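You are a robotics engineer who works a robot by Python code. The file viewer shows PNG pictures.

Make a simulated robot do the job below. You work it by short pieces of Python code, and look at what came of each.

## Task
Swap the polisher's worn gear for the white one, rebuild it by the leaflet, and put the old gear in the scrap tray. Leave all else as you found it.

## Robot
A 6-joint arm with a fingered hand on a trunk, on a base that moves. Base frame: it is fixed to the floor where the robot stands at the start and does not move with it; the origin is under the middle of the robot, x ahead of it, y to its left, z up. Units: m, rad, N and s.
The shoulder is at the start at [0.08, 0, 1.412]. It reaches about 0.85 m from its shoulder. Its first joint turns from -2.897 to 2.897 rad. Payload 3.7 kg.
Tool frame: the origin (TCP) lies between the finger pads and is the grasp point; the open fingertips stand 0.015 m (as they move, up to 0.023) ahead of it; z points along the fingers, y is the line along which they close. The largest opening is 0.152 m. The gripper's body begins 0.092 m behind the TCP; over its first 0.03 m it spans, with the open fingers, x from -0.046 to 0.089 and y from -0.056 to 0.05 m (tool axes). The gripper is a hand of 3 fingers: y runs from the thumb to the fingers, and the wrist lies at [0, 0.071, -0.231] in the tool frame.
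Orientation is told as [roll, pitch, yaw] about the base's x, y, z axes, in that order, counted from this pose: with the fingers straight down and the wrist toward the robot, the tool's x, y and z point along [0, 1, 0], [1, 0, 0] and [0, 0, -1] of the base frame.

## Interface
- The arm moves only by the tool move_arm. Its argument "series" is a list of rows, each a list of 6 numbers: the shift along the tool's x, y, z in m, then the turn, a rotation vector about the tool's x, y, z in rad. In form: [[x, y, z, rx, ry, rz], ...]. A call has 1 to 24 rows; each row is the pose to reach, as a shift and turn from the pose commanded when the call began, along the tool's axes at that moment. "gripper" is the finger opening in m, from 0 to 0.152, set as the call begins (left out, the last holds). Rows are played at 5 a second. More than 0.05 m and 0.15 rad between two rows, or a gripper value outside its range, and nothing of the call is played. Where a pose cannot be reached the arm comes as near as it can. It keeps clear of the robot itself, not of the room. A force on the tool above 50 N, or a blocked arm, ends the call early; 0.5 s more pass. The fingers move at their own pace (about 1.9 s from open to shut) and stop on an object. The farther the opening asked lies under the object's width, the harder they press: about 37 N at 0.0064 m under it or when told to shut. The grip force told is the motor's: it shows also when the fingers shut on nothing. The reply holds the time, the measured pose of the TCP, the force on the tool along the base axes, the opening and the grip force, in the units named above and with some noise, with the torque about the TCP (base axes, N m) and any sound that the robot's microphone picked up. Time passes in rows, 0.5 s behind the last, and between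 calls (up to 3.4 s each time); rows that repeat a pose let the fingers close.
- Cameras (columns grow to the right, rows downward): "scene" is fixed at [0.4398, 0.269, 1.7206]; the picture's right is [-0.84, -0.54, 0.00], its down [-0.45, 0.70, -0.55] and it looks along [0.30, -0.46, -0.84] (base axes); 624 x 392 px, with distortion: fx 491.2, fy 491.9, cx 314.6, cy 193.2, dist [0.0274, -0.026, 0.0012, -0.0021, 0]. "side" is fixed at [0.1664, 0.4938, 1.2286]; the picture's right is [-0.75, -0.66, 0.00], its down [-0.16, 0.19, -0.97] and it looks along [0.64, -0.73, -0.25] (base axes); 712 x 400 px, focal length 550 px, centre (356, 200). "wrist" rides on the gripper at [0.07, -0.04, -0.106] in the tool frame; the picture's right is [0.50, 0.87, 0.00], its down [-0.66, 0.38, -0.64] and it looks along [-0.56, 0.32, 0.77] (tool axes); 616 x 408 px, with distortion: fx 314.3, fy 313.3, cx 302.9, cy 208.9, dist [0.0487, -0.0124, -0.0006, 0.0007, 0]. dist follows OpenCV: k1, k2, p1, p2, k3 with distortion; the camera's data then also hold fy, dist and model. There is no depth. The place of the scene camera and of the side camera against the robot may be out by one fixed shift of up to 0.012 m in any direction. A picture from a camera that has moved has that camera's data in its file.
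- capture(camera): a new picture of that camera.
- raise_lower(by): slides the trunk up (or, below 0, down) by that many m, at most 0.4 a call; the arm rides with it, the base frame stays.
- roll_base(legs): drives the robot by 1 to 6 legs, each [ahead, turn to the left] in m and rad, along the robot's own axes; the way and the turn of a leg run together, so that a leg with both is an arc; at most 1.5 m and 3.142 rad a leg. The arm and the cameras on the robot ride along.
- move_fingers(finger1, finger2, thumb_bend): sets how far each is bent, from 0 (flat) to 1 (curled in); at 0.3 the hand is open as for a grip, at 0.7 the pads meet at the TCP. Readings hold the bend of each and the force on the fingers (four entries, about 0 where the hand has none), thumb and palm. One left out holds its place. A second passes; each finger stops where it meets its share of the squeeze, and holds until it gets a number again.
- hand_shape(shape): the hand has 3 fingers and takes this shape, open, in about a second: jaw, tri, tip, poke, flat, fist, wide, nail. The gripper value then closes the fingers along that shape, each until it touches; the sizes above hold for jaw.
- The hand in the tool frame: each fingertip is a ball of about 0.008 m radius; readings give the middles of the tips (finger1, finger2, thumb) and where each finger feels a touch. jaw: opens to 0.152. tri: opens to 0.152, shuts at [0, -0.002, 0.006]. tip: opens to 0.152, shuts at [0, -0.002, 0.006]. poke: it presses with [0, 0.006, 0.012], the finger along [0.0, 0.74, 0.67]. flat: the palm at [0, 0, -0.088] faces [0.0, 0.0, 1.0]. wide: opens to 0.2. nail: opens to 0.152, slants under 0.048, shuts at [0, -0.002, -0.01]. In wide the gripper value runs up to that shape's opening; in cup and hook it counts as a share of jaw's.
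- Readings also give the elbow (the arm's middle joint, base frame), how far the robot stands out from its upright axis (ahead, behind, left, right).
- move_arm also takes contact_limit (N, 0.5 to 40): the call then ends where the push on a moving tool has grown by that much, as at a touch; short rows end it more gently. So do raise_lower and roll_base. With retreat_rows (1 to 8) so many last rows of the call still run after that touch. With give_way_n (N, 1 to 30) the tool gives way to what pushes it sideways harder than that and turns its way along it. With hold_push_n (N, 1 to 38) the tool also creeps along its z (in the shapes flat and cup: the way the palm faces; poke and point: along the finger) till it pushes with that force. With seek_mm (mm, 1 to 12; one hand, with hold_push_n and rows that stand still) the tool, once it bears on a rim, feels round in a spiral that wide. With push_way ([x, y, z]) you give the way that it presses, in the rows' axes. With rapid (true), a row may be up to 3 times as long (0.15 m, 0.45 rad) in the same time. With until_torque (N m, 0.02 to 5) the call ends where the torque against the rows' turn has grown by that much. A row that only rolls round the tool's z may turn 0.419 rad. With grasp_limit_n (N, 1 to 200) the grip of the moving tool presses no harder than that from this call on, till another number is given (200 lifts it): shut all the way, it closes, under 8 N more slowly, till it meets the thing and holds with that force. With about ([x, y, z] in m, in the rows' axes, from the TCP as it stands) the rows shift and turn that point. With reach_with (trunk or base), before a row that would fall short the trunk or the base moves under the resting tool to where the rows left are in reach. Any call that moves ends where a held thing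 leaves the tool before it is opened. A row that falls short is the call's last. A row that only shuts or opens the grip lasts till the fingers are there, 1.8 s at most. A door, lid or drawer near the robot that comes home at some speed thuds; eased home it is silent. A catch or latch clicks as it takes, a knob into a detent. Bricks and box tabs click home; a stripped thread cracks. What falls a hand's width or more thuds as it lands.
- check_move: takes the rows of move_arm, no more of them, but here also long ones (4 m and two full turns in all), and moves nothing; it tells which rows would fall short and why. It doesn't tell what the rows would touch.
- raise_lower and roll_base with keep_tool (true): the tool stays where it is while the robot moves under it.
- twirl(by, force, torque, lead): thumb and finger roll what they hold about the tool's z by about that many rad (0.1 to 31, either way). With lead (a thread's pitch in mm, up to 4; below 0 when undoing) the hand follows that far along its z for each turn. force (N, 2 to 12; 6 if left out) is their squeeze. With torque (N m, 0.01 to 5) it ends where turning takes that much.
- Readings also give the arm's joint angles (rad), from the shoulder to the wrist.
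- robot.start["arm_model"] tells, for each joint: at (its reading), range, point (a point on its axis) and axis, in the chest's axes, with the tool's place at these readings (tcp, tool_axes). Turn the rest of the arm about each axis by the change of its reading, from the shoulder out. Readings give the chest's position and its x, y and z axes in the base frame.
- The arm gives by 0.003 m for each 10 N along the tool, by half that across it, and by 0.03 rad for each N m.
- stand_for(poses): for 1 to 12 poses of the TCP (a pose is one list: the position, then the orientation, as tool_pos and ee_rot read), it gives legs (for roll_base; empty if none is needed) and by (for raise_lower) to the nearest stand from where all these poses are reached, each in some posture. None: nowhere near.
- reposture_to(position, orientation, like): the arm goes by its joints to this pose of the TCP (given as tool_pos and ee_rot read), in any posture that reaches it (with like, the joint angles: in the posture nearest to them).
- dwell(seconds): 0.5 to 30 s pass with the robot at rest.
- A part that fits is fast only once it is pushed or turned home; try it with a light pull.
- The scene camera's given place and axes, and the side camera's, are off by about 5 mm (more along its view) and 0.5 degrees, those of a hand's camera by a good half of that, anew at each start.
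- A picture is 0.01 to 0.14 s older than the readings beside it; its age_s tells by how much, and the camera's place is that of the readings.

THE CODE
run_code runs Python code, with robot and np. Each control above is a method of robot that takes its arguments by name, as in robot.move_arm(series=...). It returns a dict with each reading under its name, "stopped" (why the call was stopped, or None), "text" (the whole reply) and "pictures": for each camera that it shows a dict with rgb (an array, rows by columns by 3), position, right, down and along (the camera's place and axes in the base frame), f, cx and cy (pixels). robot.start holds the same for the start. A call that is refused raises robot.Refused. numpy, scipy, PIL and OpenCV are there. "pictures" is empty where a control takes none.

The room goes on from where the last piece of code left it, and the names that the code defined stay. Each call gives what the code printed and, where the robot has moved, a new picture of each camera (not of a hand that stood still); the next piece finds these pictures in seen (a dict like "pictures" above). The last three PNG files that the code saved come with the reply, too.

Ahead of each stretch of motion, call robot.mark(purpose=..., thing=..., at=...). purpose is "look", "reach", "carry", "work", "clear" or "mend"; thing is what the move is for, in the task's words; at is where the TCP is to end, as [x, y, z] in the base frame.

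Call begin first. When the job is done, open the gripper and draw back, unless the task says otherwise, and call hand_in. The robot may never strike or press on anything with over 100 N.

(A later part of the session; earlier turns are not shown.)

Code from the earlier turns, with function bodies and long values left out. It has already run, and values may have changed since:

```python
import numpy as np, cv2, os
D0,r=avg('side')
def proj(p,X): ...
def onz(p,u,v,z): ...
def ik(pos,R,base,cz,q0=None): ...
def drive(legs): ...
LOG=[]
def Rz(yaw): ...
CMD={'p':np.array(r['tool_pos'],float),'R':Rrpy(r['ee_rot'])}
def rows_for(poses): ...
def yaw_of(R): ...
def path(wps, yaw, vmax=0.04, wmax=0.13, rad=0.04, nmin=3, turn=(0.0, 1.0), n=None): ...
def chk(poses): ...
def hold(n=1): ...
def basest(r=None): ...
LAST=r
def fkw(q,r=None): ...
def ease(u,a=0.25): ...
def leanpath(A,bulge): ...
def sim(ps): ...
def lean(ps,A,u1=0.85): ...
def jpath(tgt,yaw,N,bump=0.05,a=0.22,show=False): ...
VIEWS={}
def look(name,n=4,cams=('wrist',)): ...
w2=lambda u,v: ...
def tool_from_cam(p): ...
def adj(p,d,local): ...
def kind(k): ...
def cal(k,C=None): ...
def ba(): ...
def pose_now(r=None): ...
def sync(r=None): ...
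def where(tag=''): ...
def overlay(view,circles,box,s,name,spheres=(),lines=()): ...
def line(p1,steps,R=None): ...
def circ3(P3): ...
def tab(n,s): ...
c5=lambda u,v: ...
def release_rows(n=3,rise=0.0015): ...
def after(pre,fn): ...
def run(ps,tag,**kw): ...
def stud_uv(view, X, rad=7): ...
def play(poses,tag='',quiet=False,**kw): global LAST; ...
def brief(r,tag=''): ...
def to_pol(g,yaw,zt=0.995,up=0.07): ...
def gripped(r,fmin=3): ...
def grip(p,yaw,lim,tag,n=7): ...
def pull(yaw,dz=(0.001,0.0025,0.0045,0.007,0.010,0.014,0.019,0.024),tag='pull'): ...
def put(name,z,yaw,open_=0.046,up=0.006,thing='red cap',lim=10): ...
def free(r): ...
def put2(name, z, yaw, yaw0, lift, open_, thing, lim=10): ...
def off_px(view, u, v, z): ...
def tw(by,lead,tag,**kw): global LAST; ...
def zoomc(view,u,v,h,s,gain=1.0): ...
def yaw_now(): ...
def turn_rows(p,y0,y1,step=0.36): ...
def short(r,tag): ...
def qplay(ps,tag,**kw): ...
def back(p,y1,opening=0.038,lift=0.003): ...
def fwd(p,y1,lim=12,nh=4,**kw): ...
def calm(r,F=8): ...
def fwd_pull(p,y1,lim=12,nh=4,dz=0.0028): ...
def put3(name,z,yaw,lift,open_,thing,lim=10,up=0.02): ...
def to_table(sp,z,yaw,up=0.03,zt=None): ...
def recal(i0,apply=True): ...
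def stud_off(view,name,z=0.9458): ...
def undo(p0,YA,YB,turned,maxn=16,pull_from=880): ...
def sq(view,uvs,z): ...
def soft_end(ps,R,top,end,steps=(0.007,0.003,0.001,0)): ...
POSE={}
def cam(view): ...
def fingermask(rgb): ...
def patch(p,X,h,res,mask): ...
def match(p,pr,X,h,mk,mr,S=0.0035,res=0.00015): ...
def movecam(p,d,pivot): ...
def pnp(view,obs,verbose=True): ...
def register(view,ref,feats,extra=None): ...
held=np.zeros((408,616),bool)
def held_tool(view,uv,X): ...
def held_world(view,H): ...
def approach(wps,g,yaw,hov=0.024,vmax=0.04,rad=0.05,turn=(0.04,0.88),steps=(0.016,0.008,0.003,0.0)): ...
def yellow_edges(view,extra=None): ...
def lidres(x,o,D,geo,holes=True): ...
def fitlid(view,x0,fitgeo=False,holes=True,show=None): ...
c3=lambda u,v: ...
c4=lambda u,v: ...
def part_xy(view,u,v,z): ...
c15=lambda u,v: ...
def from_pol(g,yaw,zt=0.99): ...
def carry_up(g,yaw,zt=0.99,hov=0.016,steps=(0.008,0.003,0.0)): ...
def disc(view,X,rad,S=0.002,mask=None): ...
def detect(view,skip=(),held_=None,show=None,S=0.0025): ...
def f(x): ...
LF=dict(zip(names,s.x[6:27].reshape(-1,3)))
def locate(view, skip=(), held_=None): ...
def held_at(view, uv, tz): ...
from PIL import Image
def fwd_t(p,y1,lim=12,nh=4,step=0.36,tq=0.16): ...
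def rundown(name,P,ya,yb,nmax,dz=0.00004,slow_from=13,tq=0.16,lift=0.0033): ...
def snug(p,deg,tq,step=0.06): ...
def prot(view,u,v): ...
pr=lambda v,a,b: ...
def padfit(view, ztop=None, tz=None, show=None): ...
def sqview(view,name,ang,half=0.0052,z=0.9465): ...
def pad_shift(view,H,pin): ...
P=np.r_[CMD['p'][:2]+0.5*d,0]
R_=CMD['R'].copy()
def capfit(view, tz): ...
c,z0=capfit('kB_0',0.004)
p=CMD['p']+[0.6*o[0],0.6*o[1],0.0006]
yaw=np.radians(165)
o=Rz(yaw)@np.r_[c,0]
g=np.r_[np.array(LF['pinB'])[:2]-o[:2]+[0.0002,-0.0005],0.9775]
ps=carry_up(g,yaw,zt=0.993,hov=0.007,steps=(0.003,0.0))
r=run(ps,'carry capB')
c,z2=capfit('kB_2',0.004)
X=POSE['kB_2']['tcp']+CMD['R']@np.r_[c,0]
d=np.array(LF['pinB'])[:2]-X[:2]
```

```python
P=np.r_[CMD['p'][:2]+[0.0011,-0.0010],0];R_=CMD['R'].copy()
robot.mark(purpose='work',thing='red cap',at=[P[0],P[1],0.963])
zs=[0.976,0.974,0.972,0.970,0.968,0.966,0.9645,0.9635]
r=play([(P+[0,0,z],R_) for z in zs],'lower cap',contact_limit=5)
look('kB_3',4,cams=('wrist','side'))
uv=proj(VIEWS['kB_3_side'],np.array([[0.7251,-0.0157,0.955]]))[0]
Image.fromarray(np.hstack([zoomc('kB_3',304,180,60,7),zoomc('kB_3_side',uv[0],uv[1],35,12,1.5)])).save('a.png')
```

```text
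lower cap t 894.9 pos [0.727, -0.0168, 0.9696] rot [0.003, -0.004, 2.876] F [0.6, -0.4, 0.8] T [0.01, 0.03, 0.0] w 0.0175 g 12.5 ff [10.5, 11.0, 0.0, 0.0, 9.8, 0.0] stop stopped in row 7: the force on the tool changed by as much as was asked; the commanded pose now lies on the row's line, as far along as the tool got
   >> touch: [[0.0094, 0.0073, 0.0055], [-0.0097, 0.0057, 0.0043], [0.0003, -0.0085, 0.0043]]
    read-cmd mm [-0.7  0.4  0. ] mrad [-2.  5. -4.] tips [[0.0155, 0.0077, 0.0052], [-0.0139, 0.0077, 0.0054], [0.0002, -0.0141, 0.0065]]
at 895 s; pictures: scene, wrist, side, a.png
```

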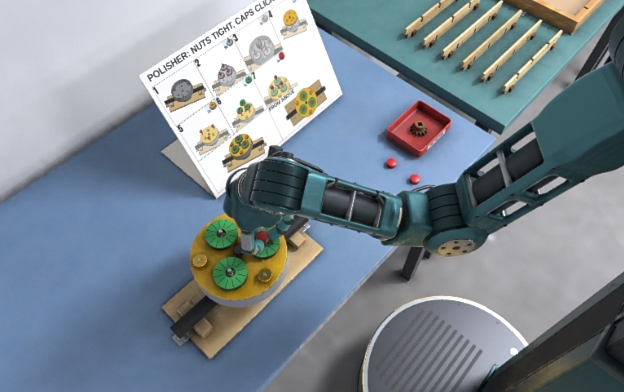

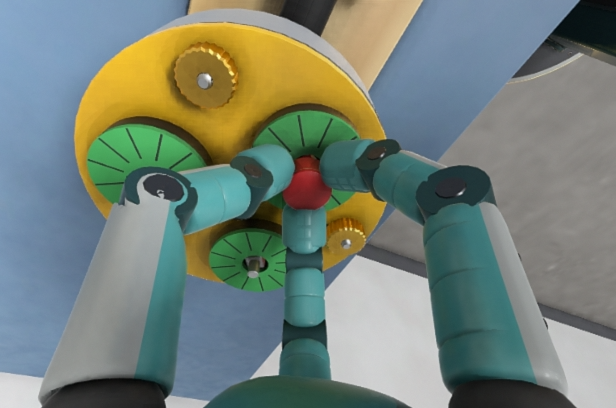

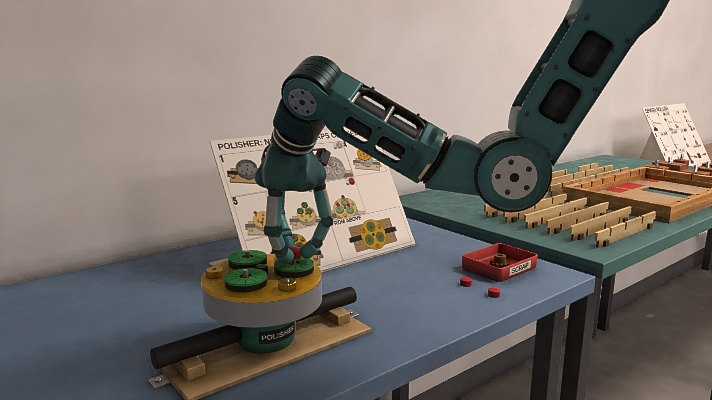

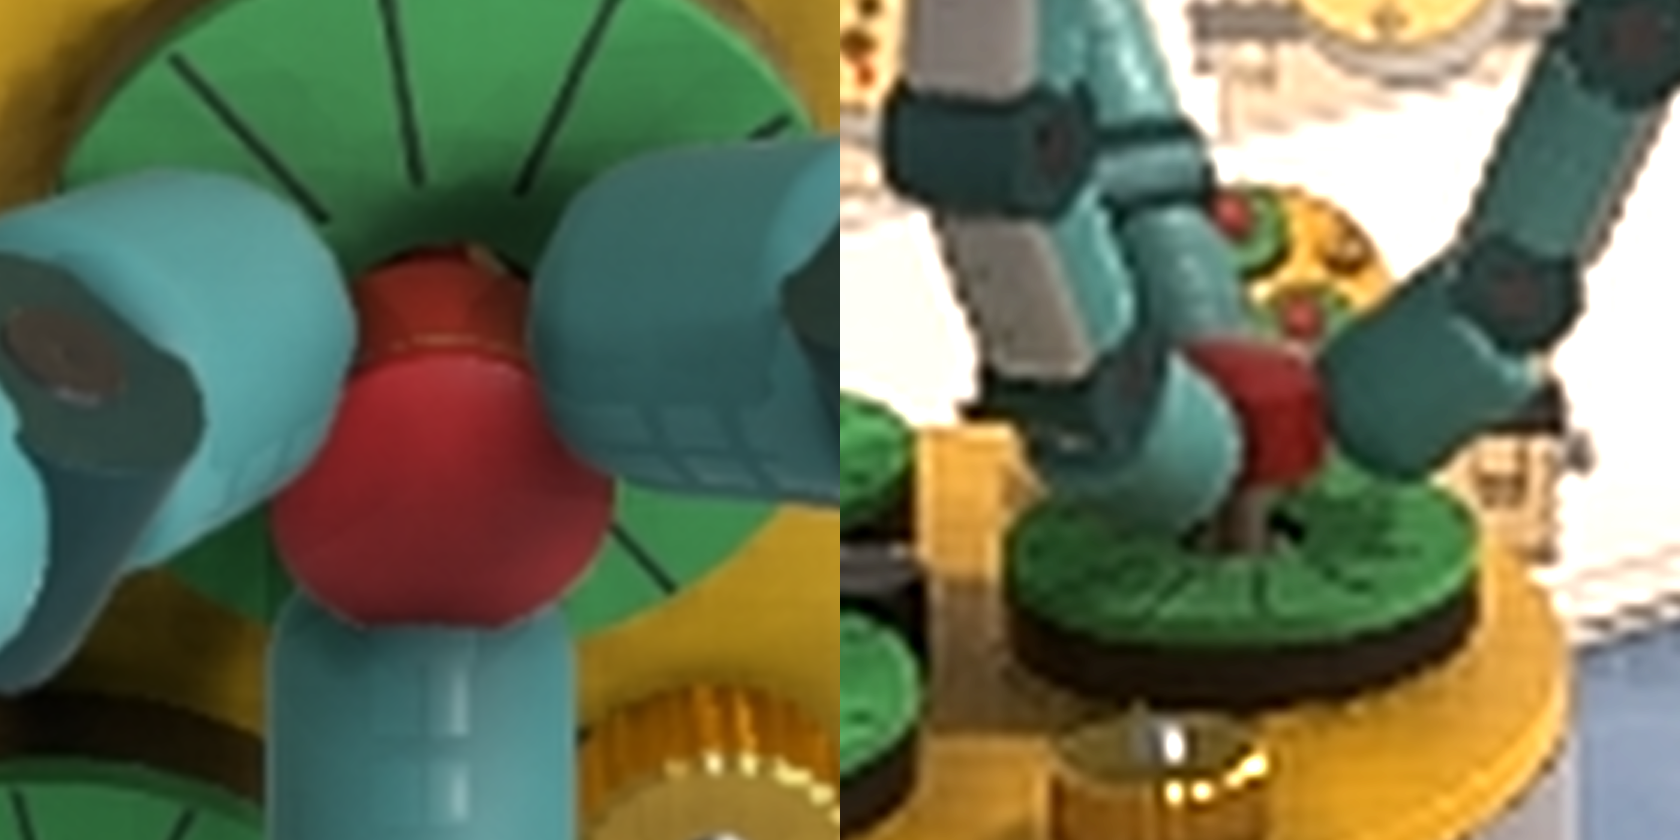

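```python
locate('kB_3',skip=('stud3','stud2','stud1','pinB'),held_=held)
for tz in (0.002,0.003,0.004):
    c,z2=capfit('kB_3',tz);X=POSE['kB_3']['tcp']+CMD['R']@np.r_[c,0];print(tz,X,np.array(LF['pinB'])[:2]-X[:2])
print(circ3(LAST['touch']))
```

```text
kB_3 ['pinC'] 396 tcp [ 0.7272 -0.0174  0.9701] d [ 0.1 -0.3 -1.  -2.1  0.4 -0.6] sig [0.24 0.17 0.42] res px 0.5
kB_3 cap centre tool mm [0.54 0.79] score 0.58
0.002 [ 0.7263 -0.0177  0.9701] [-0.0012  0.002 ]
kB_3 cap centre tool mm [-0.15  1.28] score 0.60
0.003 [ 0.726  -0.0169  0.9701] [-0.0009  0.0012]
kB_3 cap centre tool mm [-0.81  1.71] score 0.60
0.004 [ 0.7258 -0.0161  0.9701] [-0.0006  0.0004]
(array([0.0002, 0.0021]), np.float64(0.010566102157277575))
at 895 s; pictures: none, as the robot has not moved
```

```python
P=CMD['p']+[-0.0005,0.0006,0]
r=play([(P,R_)]*3,'press cap',gripper=0.0,grasp_limit_n=16,hold_push_n=14,seek_mm=2)
look('kB_4',4,cams=('wrist','side'))
Image.fromarray(np.hstack([zoomc('kB_4',304,180,60,7),zoomc('kB_4_side',uv[0],uv[1],35,12,1.5)])).save('a.png')
```

```text
press cap t 898.5 pos [0.7272, -0.0179, 0.9628] rot [-0.007, 0.01, 2.878] F [-0.5, -0.3, 2.9] T [0.02, -0.02, -0.02] w 0.0186 g 16.1 ff [15.0, 18.0, 0.0, 0.0, 15.3, 0.0] stop stopped in row 3: it sank and bears again, or is held from two sides; the commanded pose is now the measured one
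   >> mean force: [0.42, 0.14, 5.29]
   >> touch: [[0.0094, 0.0067, 0.0049], [-0.011, 0.0061, 0.0049], [0.0, -0.0089, 0.0047]]
   >> the tool went since the first touch: [-0.0008, 0.0007, -0.0069]
    read-cmd mm [0. 0. 0.] mrad [0. 0. 0.] tips [[0.0138, 0.0073, 0.0053], [-0.0139, 0.0077, 0.0054], [0.0003, -0.0127, 0.0051]]
at 898 s; pictures: scene, wrist, side, a.png
```

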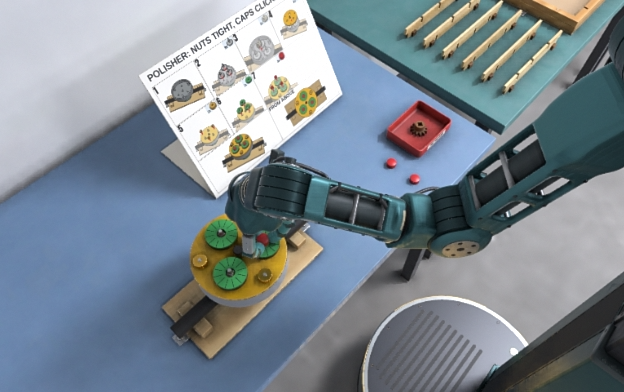

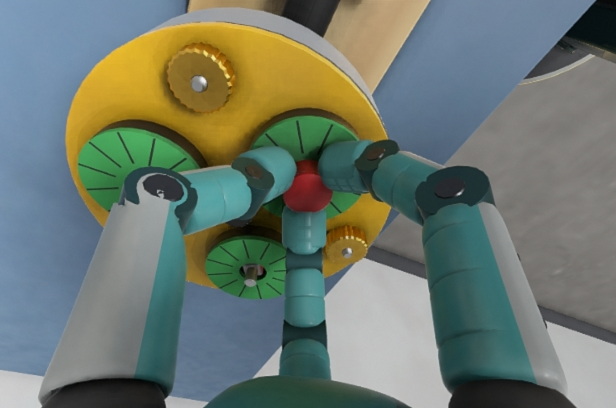

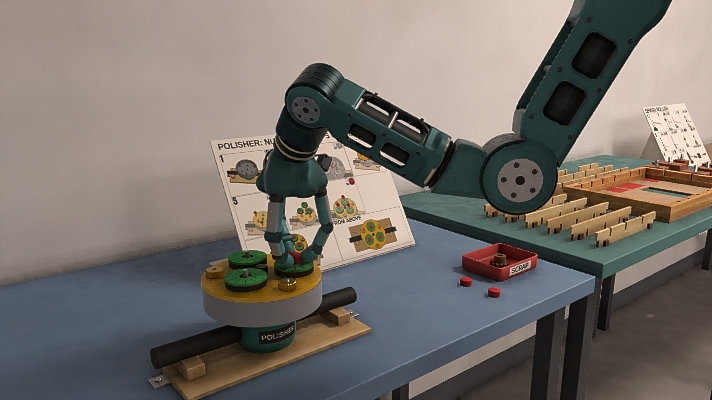

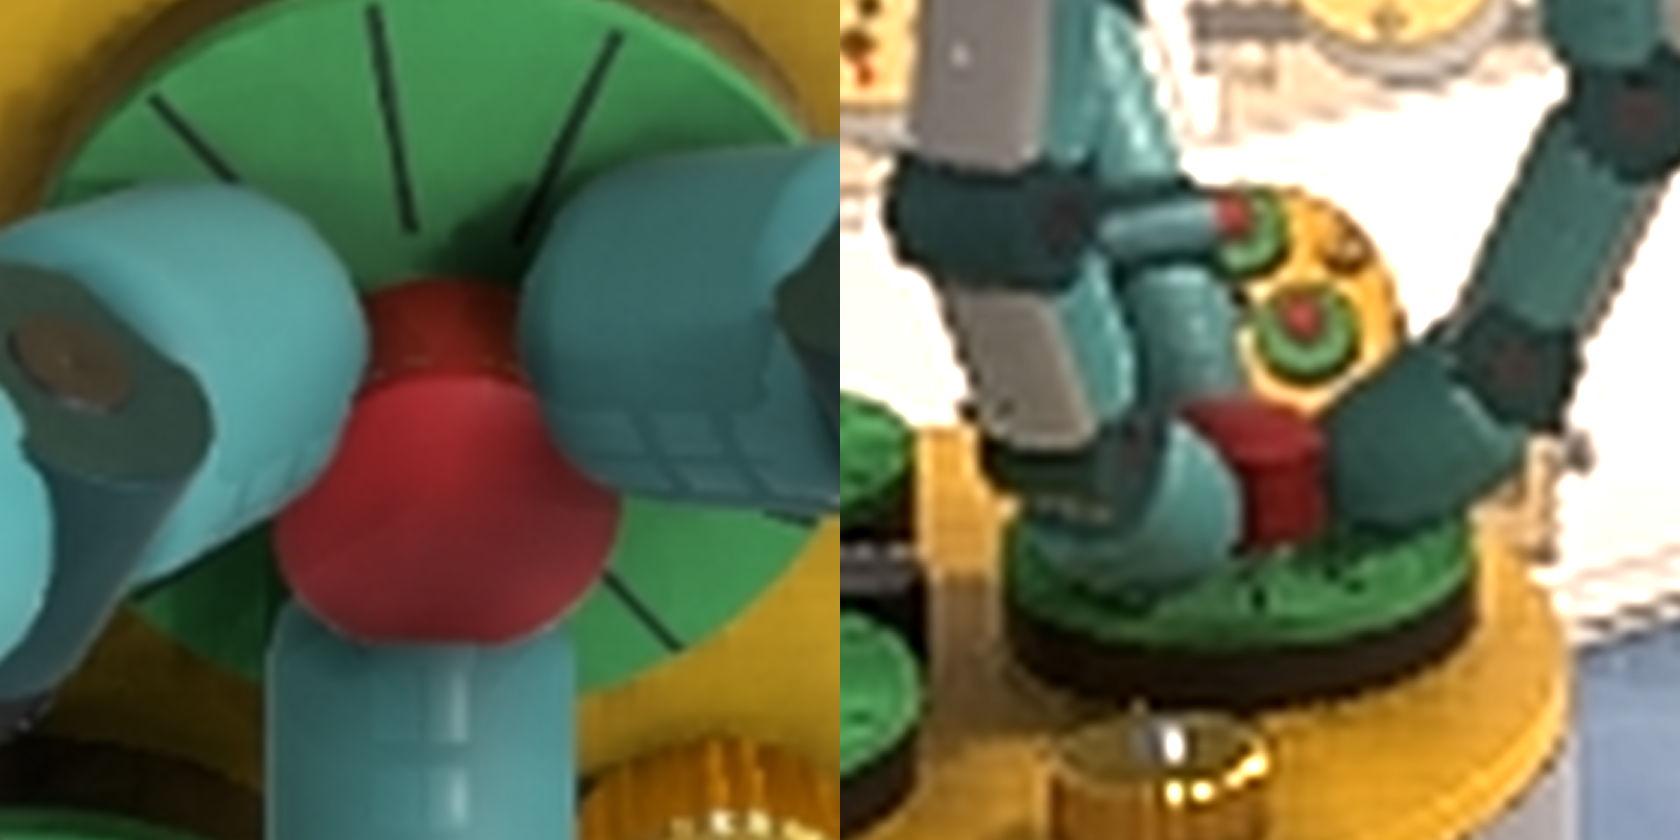

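```python
VIEWS['D0_']=D0 if 'rgb' in D0 else D0['side']
Image.fromarray(np.hstack([zoomc('D0_',uv[0],uv[1],28,15,1.5),zoomc('kB_4_side',uv[0],uv[1],28,15,1.5)])).save('a.png')
print(LAST['text'])
```

```text
clock: 898.5
tool_pos: [0.7272, -0.0179, 0.9628]
ee_rot: [-0.007, 0.01, 2.878]
contact_force: [-0.5, -0.3, 2.9]
mean force: [0.42, 0.14, 5.29]
wrist_torque: [0.02, -0.02, -0.02]
grip_width: 0.0186
gripper_force: 16.1
shape: tip
bend: [0.67, 0.66, 0.66]
finger forces: [15.0, 18.0, 0.0, 0.0, 15.3, 0.0]
fingertips: [[0.0138, 0.0073, 0.0053], [-0.0139, 0.0077, 0.0054], [0.0003, -0.0127, 0.0051]]
touch: [[0.0094, 0.0067, 0.0049], [-0.011, 0.0061, 0.0049], [0.0, -0.0089, 0.0047]]
joint angles: [-0.766, 0.325, 0.0, 1.737, -0.515, -1.553, -2.4]
elbow: [0.4533, -0.14, 1.1003]
joints allow a turn about the tool's z of: [0.873, -0.524]
the tool went since the first touch: [-0.0008, 0.0007, -0.0069]
trunk travel left (down, up): [-0.773, 0.067]
robot x, y, heading: [0.2571, -0.2086, -0.163]
stands out: [0.495, 0.268, 0.324, 0.304]
chest position: [0.2569, -0.2058, 1.4121]
chest axes: [[0.9867, -0.1624, 0.0004], [0.1624, 0.9867, 0.0002], [-0.0004, -0.0001, 1.0]]
stopped in row 3: it sank and bears again, or is held from two sides; the commanded pose is now the measured one
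at 898 s; pictures: a.png
```

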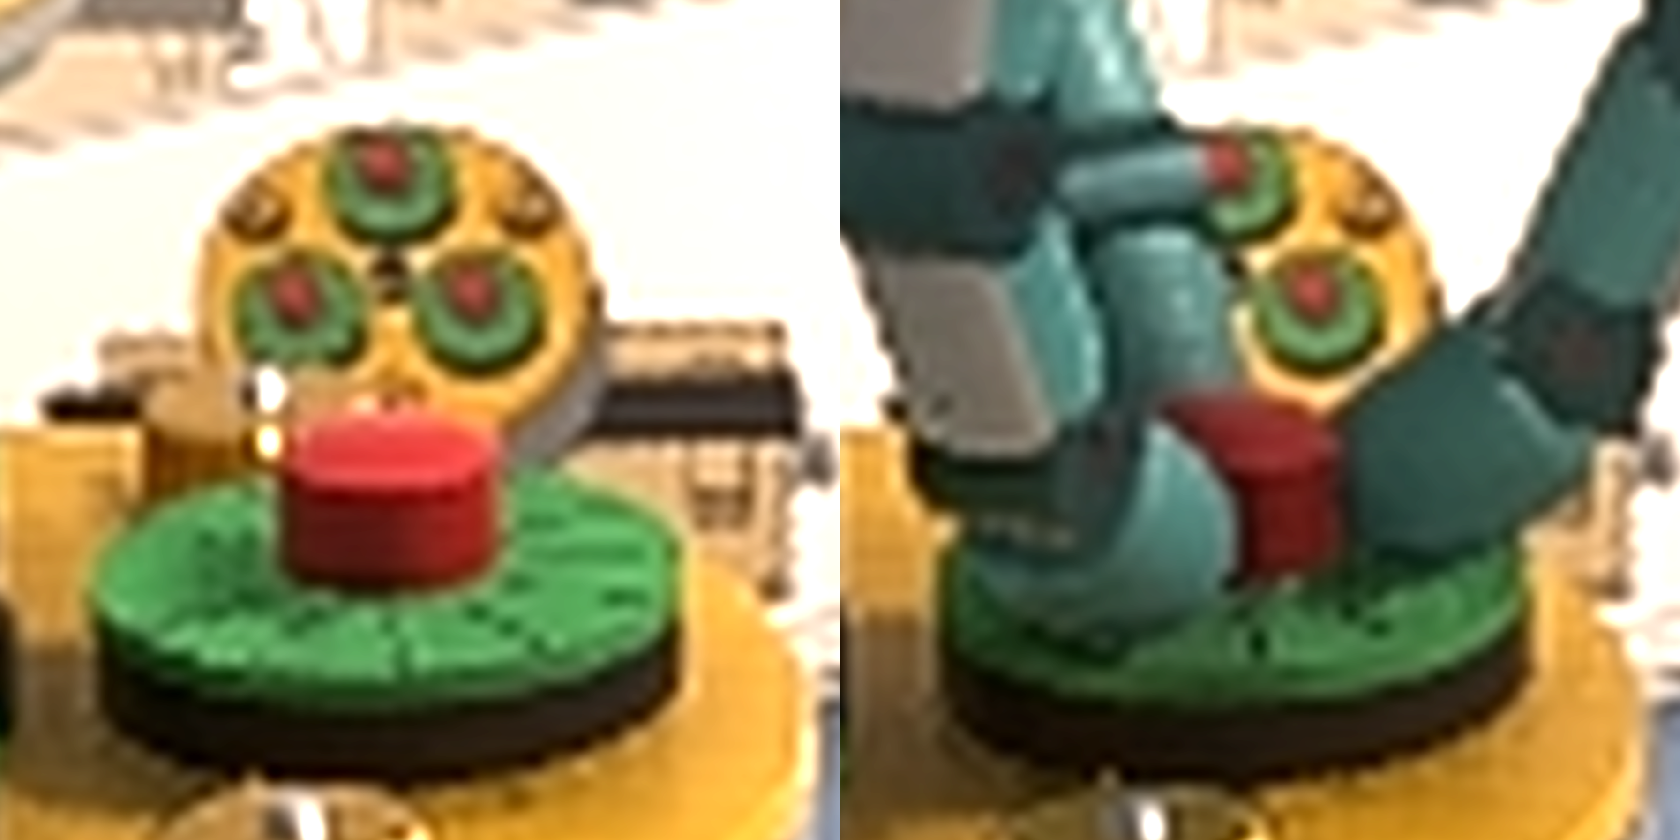

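```python
p=CMD['p'].copy();R_=CMD['R'].copy()
r=play([(p,R_)]*7,'press cap',gripper=0.0,grasp_limit_n=22,hold_push_n=22)
look('kB_5',4,cams=('wrist','side'))
Image.fromarray(np.hstack([zoomc('D0_',uv[0],uv[1],28,15,1.5),zoomc('kB_5_side',uv[0],uv[1],28,15,1.5)])).save('a.png')
```

```text
press cap t 900.0 pos [0.7269, -0.0165, 0.9616] rot [-0.012, 0.018, 2.879] F [-3.9, -1.5, 22.6] T [-0.02, 0.1, 0.01] w 0.0193 g 22.1 ff [26.2, 32.8, 0.0, 0.0, 26.7, 0.1] stop None
   >> mean force: [-2.78, -0.97, 18.63]
   >> touch: [[0.0094, 0.0074, 0.0065], [-0.0108, 0.0074, 0.0075], [0.0002, -0.0097, 0.0055]]
    read-cmd mm [0. 0. 0.] mrad [ 3. -9.  1.] tips [[0.0138, 0.0078, 0.0039], [-0.0139, 0.0077, 0.0054], [0.0002, -0.013, 0.0031]]
at 900 s; pictures: scene, wrist, side, a.png
```

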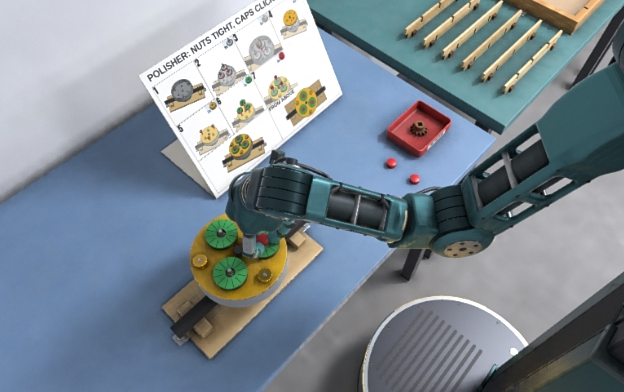

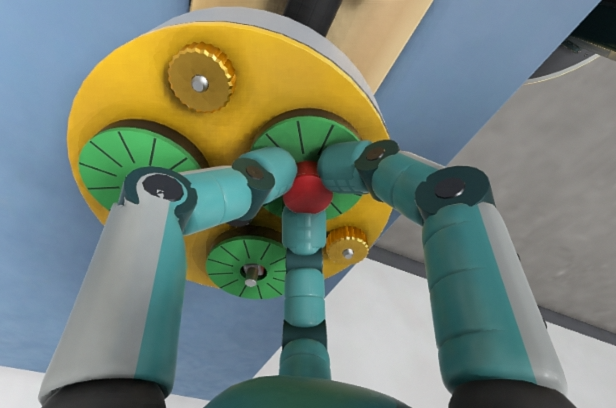

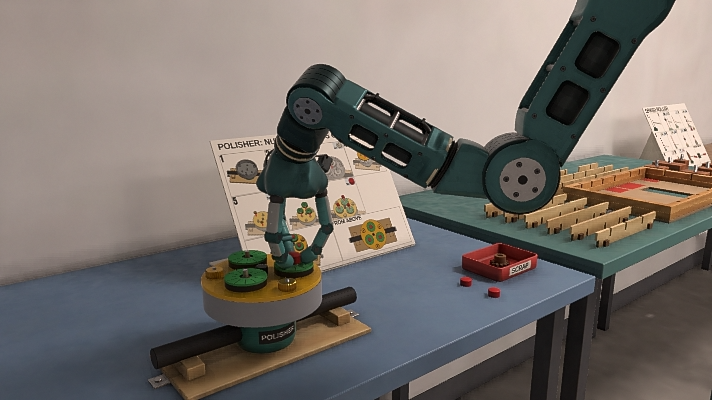

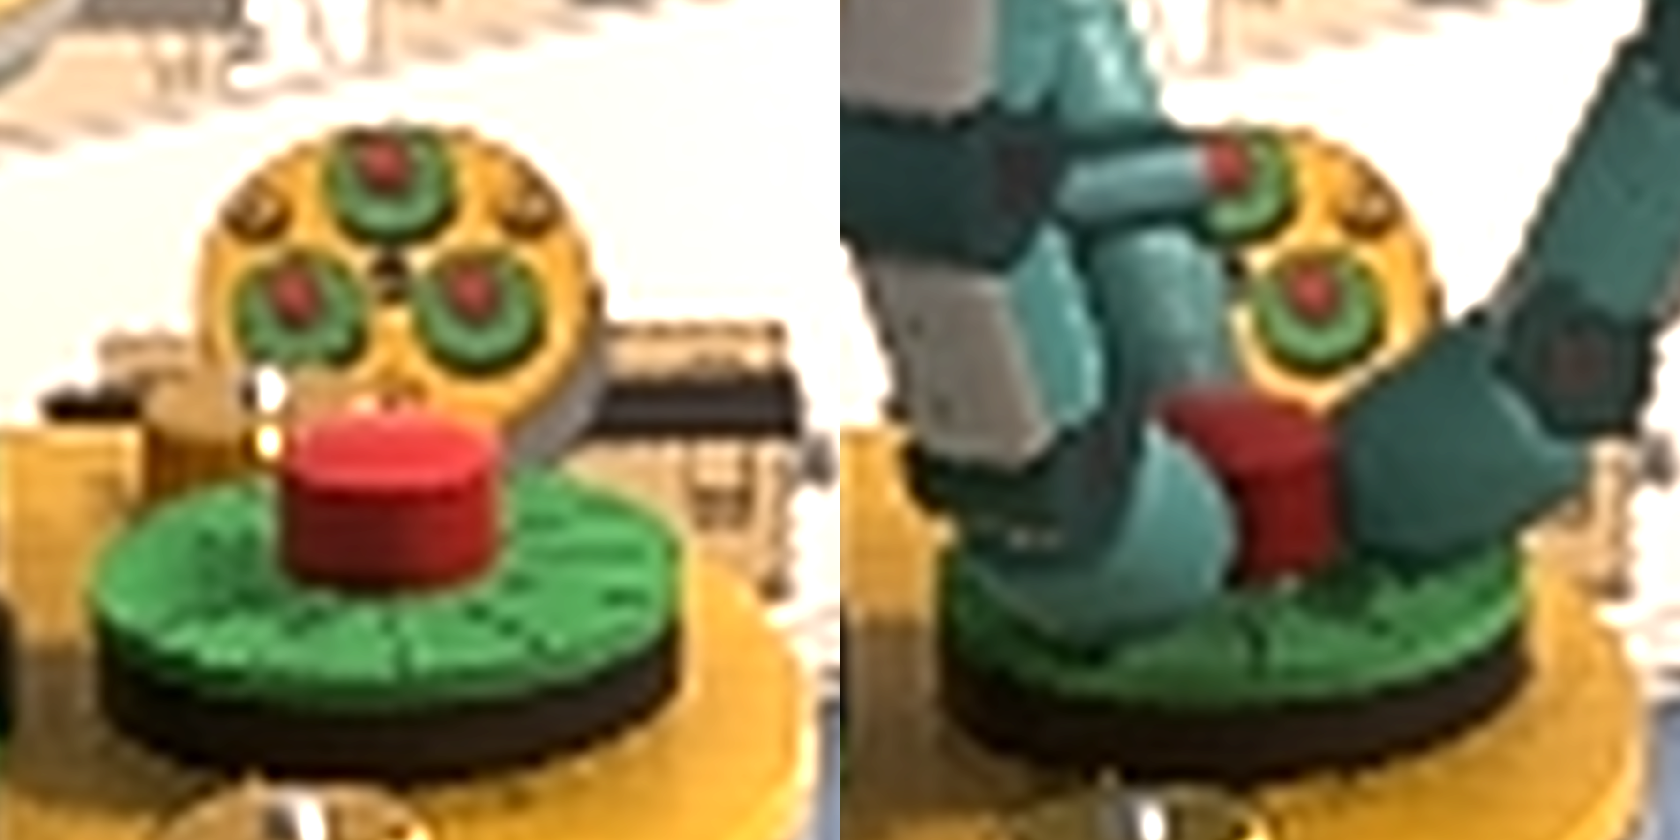

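```python
CMD['p']=np.array([0.7272,-0.0179,0.9616-0.0066]);CMD['R']=R_
Ru=Rz(np.radians(165));B=np.array([0.7255,-0.0162,0])
ps=[(np.array([0.727,-0.0175,0.9615]),R_),(np.array([0.7265,-0.017,0.9635]),Ru),(B+[0,0,0.968],Ru),(B+[0,0,0.975],Ru),(B+[0,0,0.9805],Ru)]
r=play(ps,'let go',gripper=0.040)
look('kB_6',4,cams=('wrist','side'))
locate('kB_6',skip=('stud3','stud2','stud1','pinB'),held_=None)
Image.fromarray(np.hstack([zoomc('kB_6',304,170,60,7),zoomc('kB_6_side',uv[0],uv[1],28,15,1.5)])).save('a.png')
```

```text
let go t 901.5 pos [0.7265, -0.0153, 0.9771] rot [-0.002, 0.003, 2.879] F [0.3, 0.3, -0.6] T [0.02, -0.02, -0.02] w 0.0398 g 0.1 ff [0.0, 0.1, 0.0, 0.1, 0.0, 0.0] stop None
    read-cmd mm [ 1.   0.9 -3.4] mrad [ 1. -3. -1.] tips [[0.024, 0.0141, 0.0063], [-0.0236, 0.0145, 0.006], [-0.0002, -0.0277, 0.0062]]
kB_6 ['pinC', 'knob'] 446 tcp [ 0.7263 -0.0142  0.9763] d [-0.5  0.6  0.2 -1.   2.4  0.2] sig [0.27 0.15 0.28] res px 2.8
at 901 s; pictures: scene, wrist, side, a.png
```

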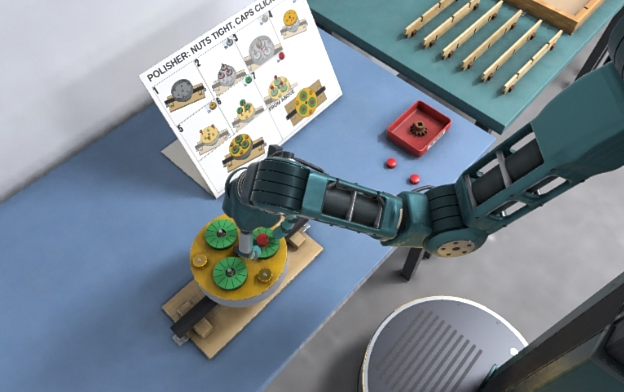

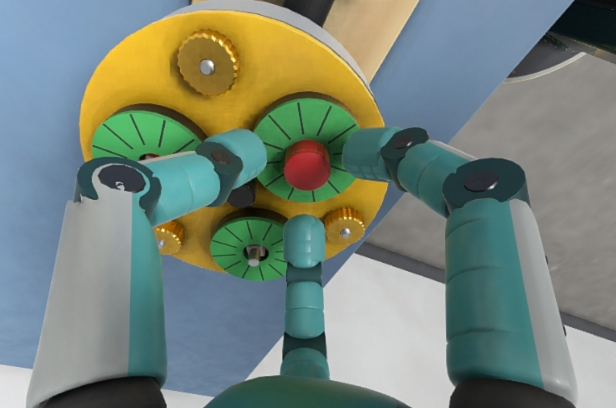

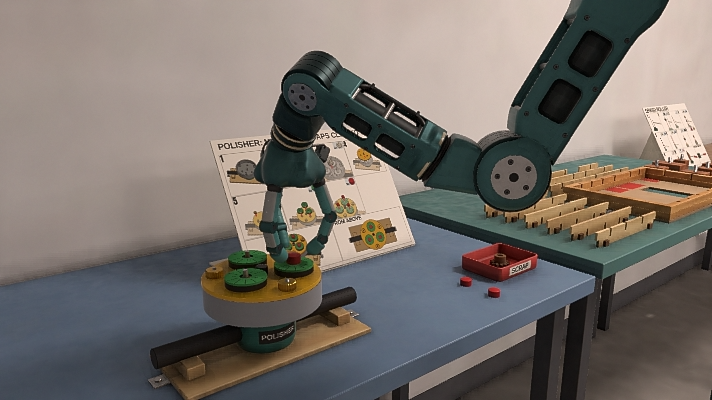

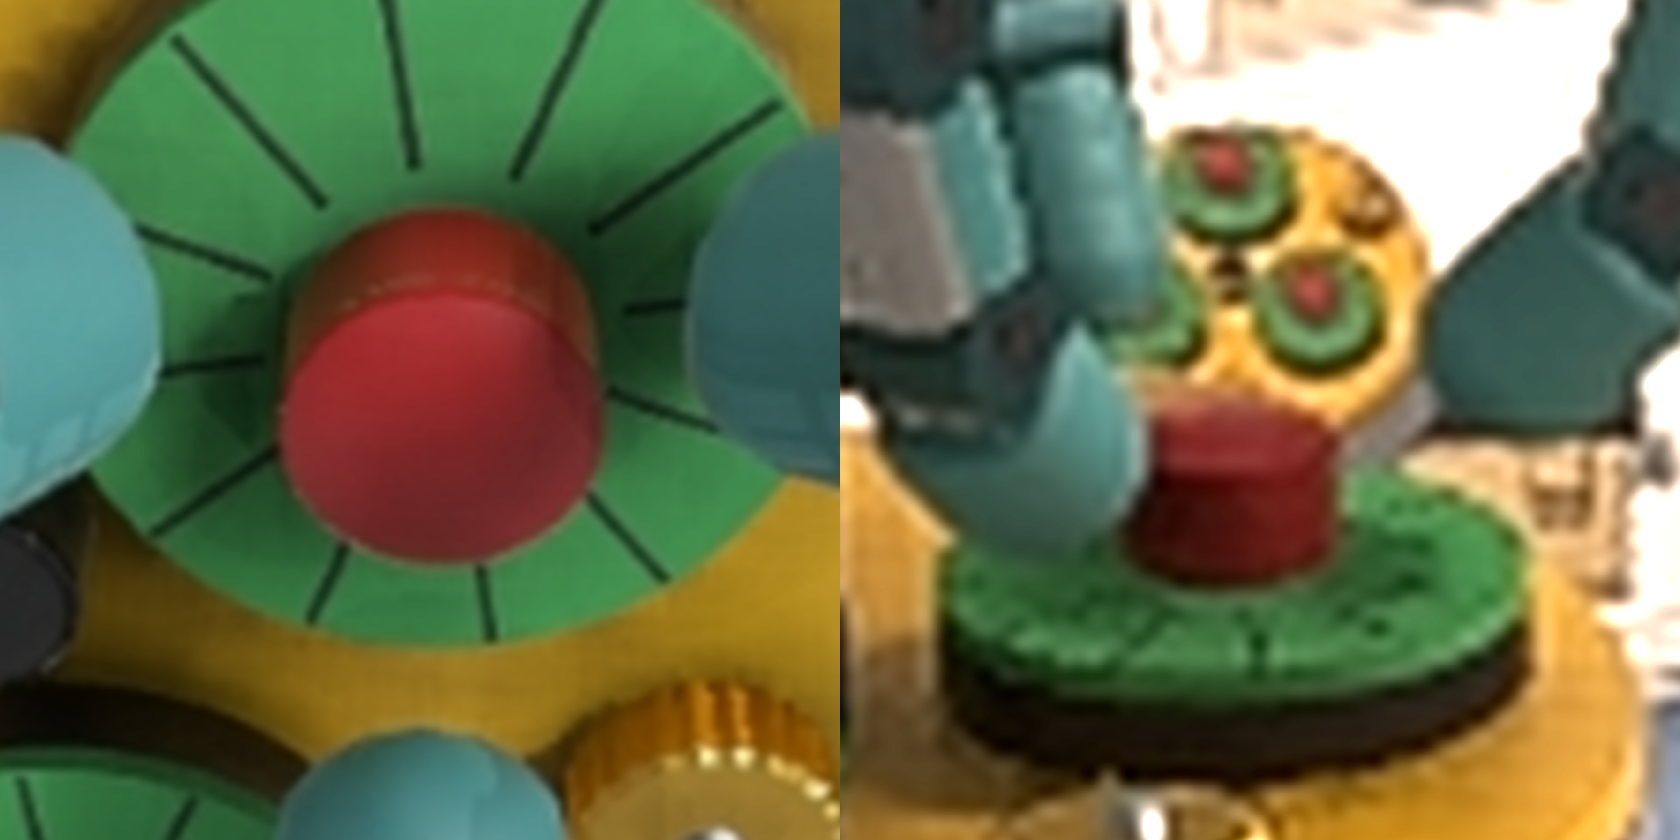

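```python
CMD['p']=CMD['p']+[0.0009,0.0013,-0.0038]
B=np.array([0.7251,-0.0157,0])
r=play([(B+[0,0,0.9800],Ru),(B+[0,0,0.9800],Ru),(B+[0,0,0.9800],Ru),(B+[0,0,0.9785],Ru)],'close',gripper=0.0,grasp_limit_n=10)
print(circ3(r['fingertips']))
if calm(r,4):
    r=play([(CMD['p'].copy(),Ru)]*8,'press top',hold_push_n=22)
look('kB_7',4,cams=('wrist','side'))
Image.fromarray(np.hstack([zoomc('kB_7',304,170,60,7),zoomc('kB_7_side',uv[0],uv[1],28,15,1.5)])).save('a.png')
```

```text
close t 902.7 pos [0.7253, -0.0141, 0.979] rot [-0.002, 0.005, 2.879] F [-0.8, 0.3, 0.0] T [0.0, -0.01, 0.02] w 0.0109 g 0.0 ff [0.0, 0.1, 0.0, 0.1, 0.0, 0.0] stop None
    read-cmd mm [0.2 1.6 0.5] mrad [ 1. -5. -1.] tips [[0.0134, 0.0081, 0.0058], [-0.0128, 0.0077, 0.0056], [-0.0008, -0.0121, 0.0054]]
(array([0.0004, 0.0022]), np.float64(0.014305565112752083))
press top t 904.5 pos [0.725, -0.0157, 0.9772] rot [-0.005, 0.011, 2.88] F [-3.2, -0.1, 20.9] T [0.01, 0.07, -0.05] w 0.0 g 10.2 ff [13.2, 16.2, 0.0, 0.0, 15.6, 0.1] stop None
   >> mean force: [-2.44, 0.22, 17.95]
   >> touch: [[0.0067, 0.0025, 0.0129], [-0.0057, 0.0027, 0.0142], [-0.0002, -0.0037, 0.0109]]
   >> heard: snap
    read-cmd mm [0. 0. 0.] mrad [  2. -12.   0.] tips [[0.0084, 0.0037, 0.0061], [-0.0075, 0.0049, 0.0068], [0.0001, -0.0061, 0.0063]]
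at 905 s; pictures: scene, wrist, side, a.png
```

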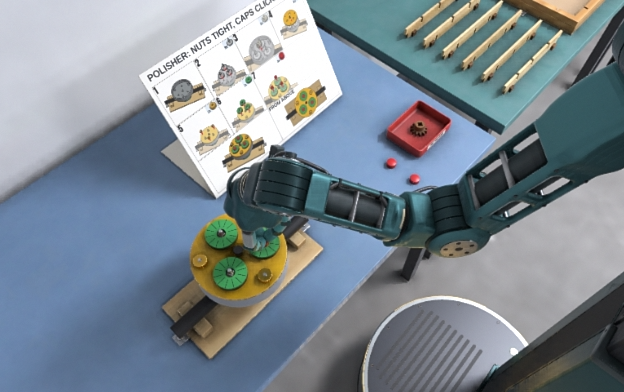

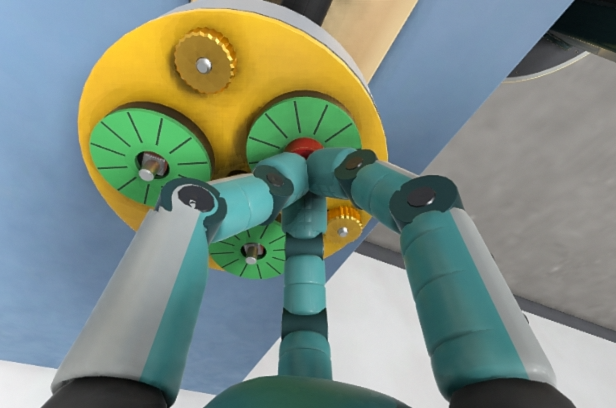

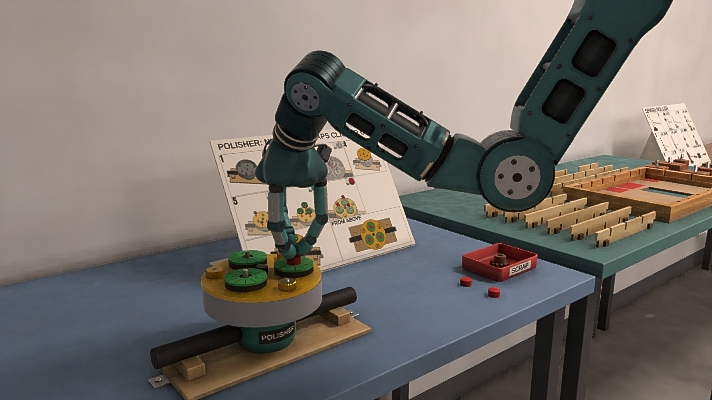

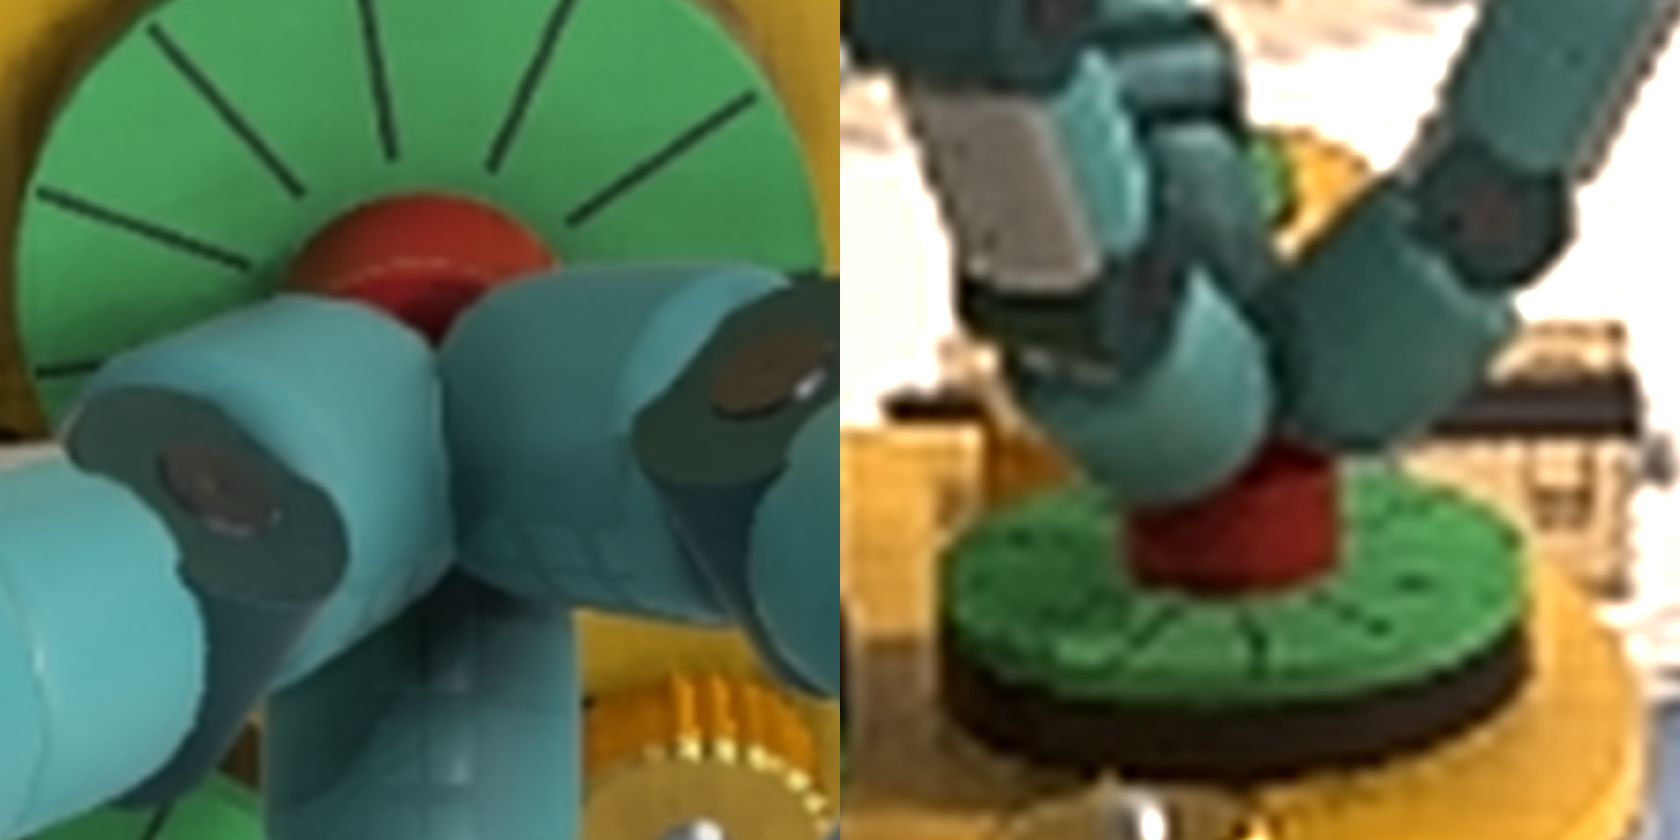

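```python
CMD['p']=np.array([0.7251,-0.0157,0.9772-0.0098]);CMD['R']=Ru
r=play([(B+[0,0,z],Ru) for z in (0.9775,0.9785,0.9775,0.973,0.968,0.9648)],'around cap',gripper=0.038)
look('kB_8',4,cams=('wrist','side'))
locate('kB_8',skip=('stud3','stud2','stud1','pinB'),held_=None)
Image.fromarray(np.hstack([zoomc('kB_8',304,175,60,7),zoomc('kB_8_side',uv[0],uv[1],28,15,1.5)])).save('a.png')
```

```text
around cap t 905.9 pos [0.7233, -0.0163, 0.9633] rot [0.005, 0.002, 2.878] F [0.6, -0.1, 0.9] T [0.01, 0.01, -0.04] w 0.0379 g 0.1 ff [0.1, 0.5, 0.0, 0.1, 0.0, 0.0] stop None
   >> touch: [-, [-0.0238, 0.0095, 0.016], -]
    read-cmd mm [-1.8 -0.6 -1.5] mrad [-5. -1. -2.] tips [[0.0237, 0.0143, 0.0065], [-0.0232, 0.014, 0.0061], [0.0004, -0.0276, 0.0061]]
kB_8 ['pinC', 'knob'] 466 tcp [ 0.7235 -0.016   0.963 ] d [ 0.8  1.5  0.  -0.8  2.1 -0.7] sig [0.23 0.15 0.31] res px 1.7
at 906 s; pictures: scene, wrist, side, a.png
```

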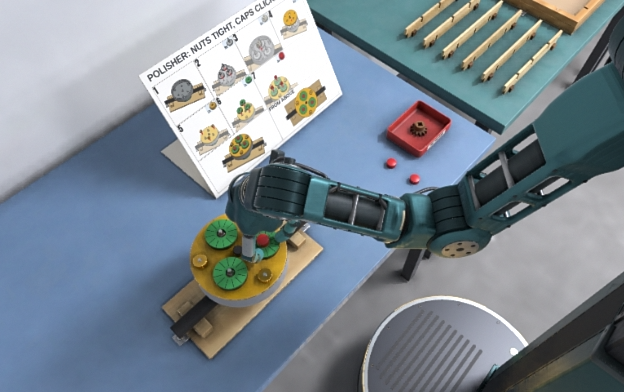

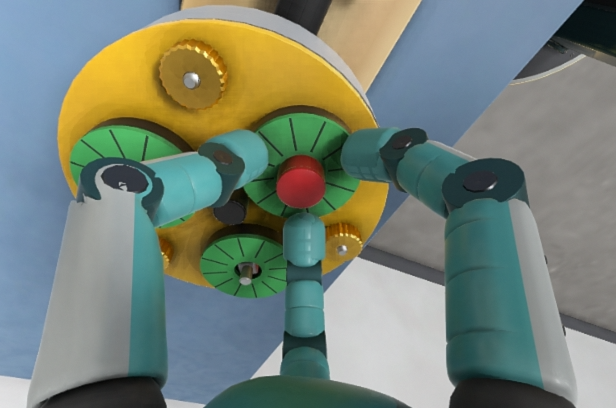

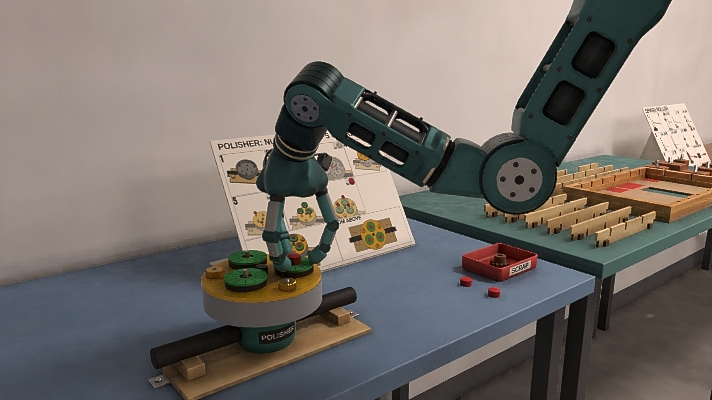

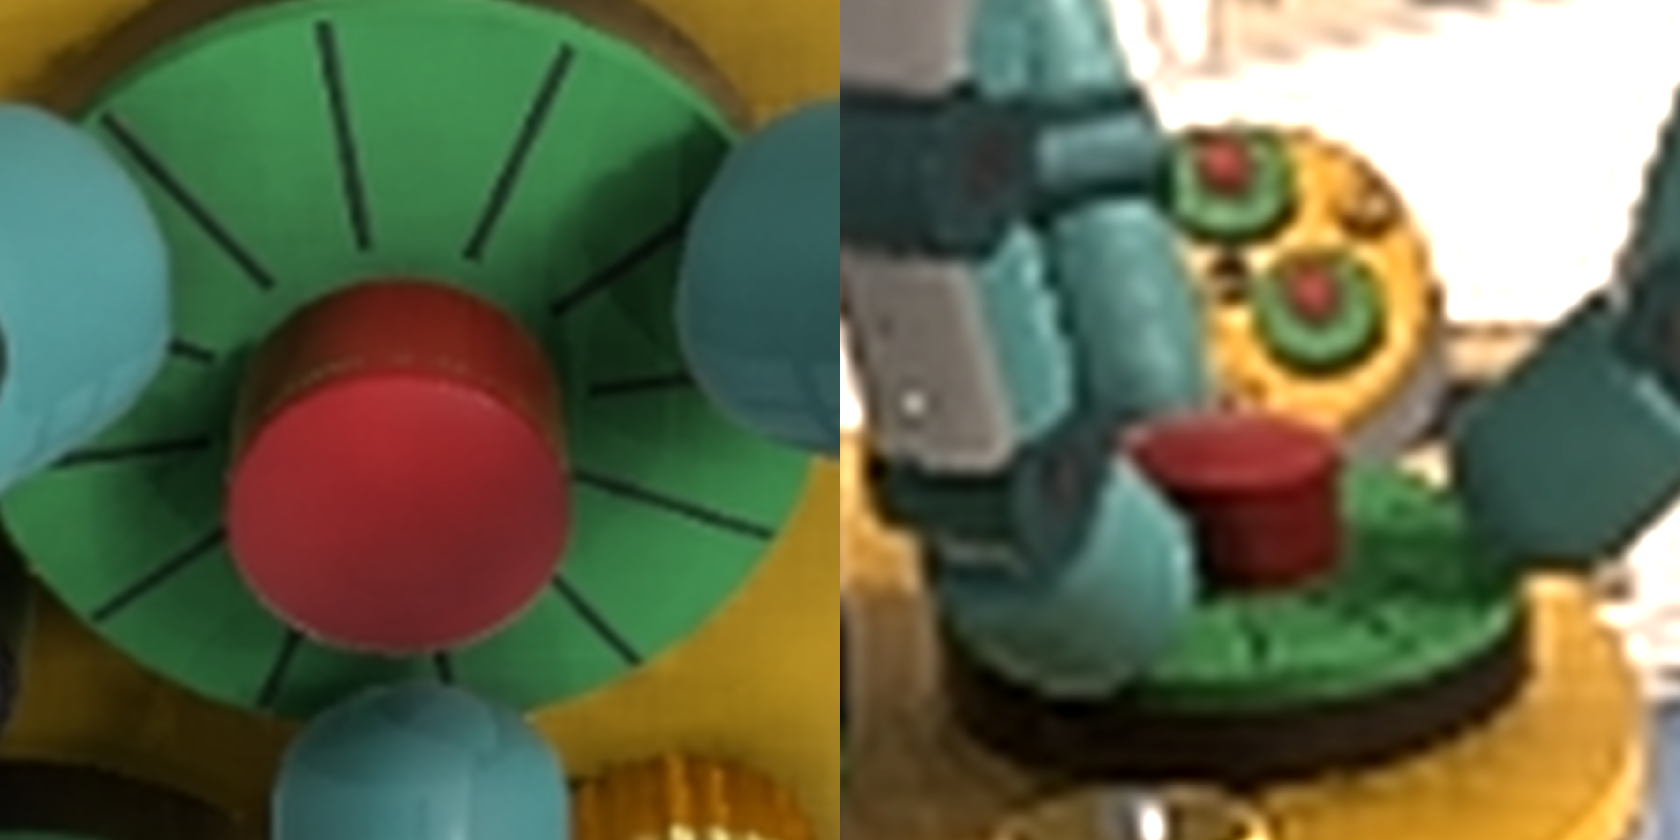

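```python
CMD['p']=CMD['p']+[-0.0012,-0.0003,-0.0012]
p=np.array([0.7251,-0.0157,0.9638])
r=play([(p,Ru)]*4+[(p+[0,0,0.0010],Ru),(p+[0,0,0.0018],Ru),(p+[0,0,0.0018],Ru)],'light pull',gripper=0.0,grasp_limit_n=8)
look('kB_9',3,cams=('side',))
Image.fromarray(np.hstack([zoomc('kB_8_side',uv[0],uv[1],28,15,1.5),zoomc('kB_9_side',uv[0],uv[1],28,15,1.5)])).save('a.png')
```

```text
light pull t 907.6 pos [0.7254, -0.0161, 0.9645] rot [0.005, 0.002, 2.878] F [0.8, -0.9, -1.8] T [0.02, -0.01, 0.01] w 0.0173 g 5.7 ff [4.4, 5.2, 0.0, 0.0, 5.8, 0.1] stop None
   >> touch: [[0.0084, 0.0067, 0.006], [-0.01, 0.0054, 0.0062], [-0.0006, -0.0098, 0.0067]]
    read-cmd mm [ 0.3 -0.4 -1.1] mrad [-5. -1. -2.] tips [[0.0151, 0.0088, 0.0063], [-0.0161, 0.0092, 0.0058], [-0.0008, -0.0153, 0.0059]]
at 908 s; pictures: scene, wrist, side, a.png
```

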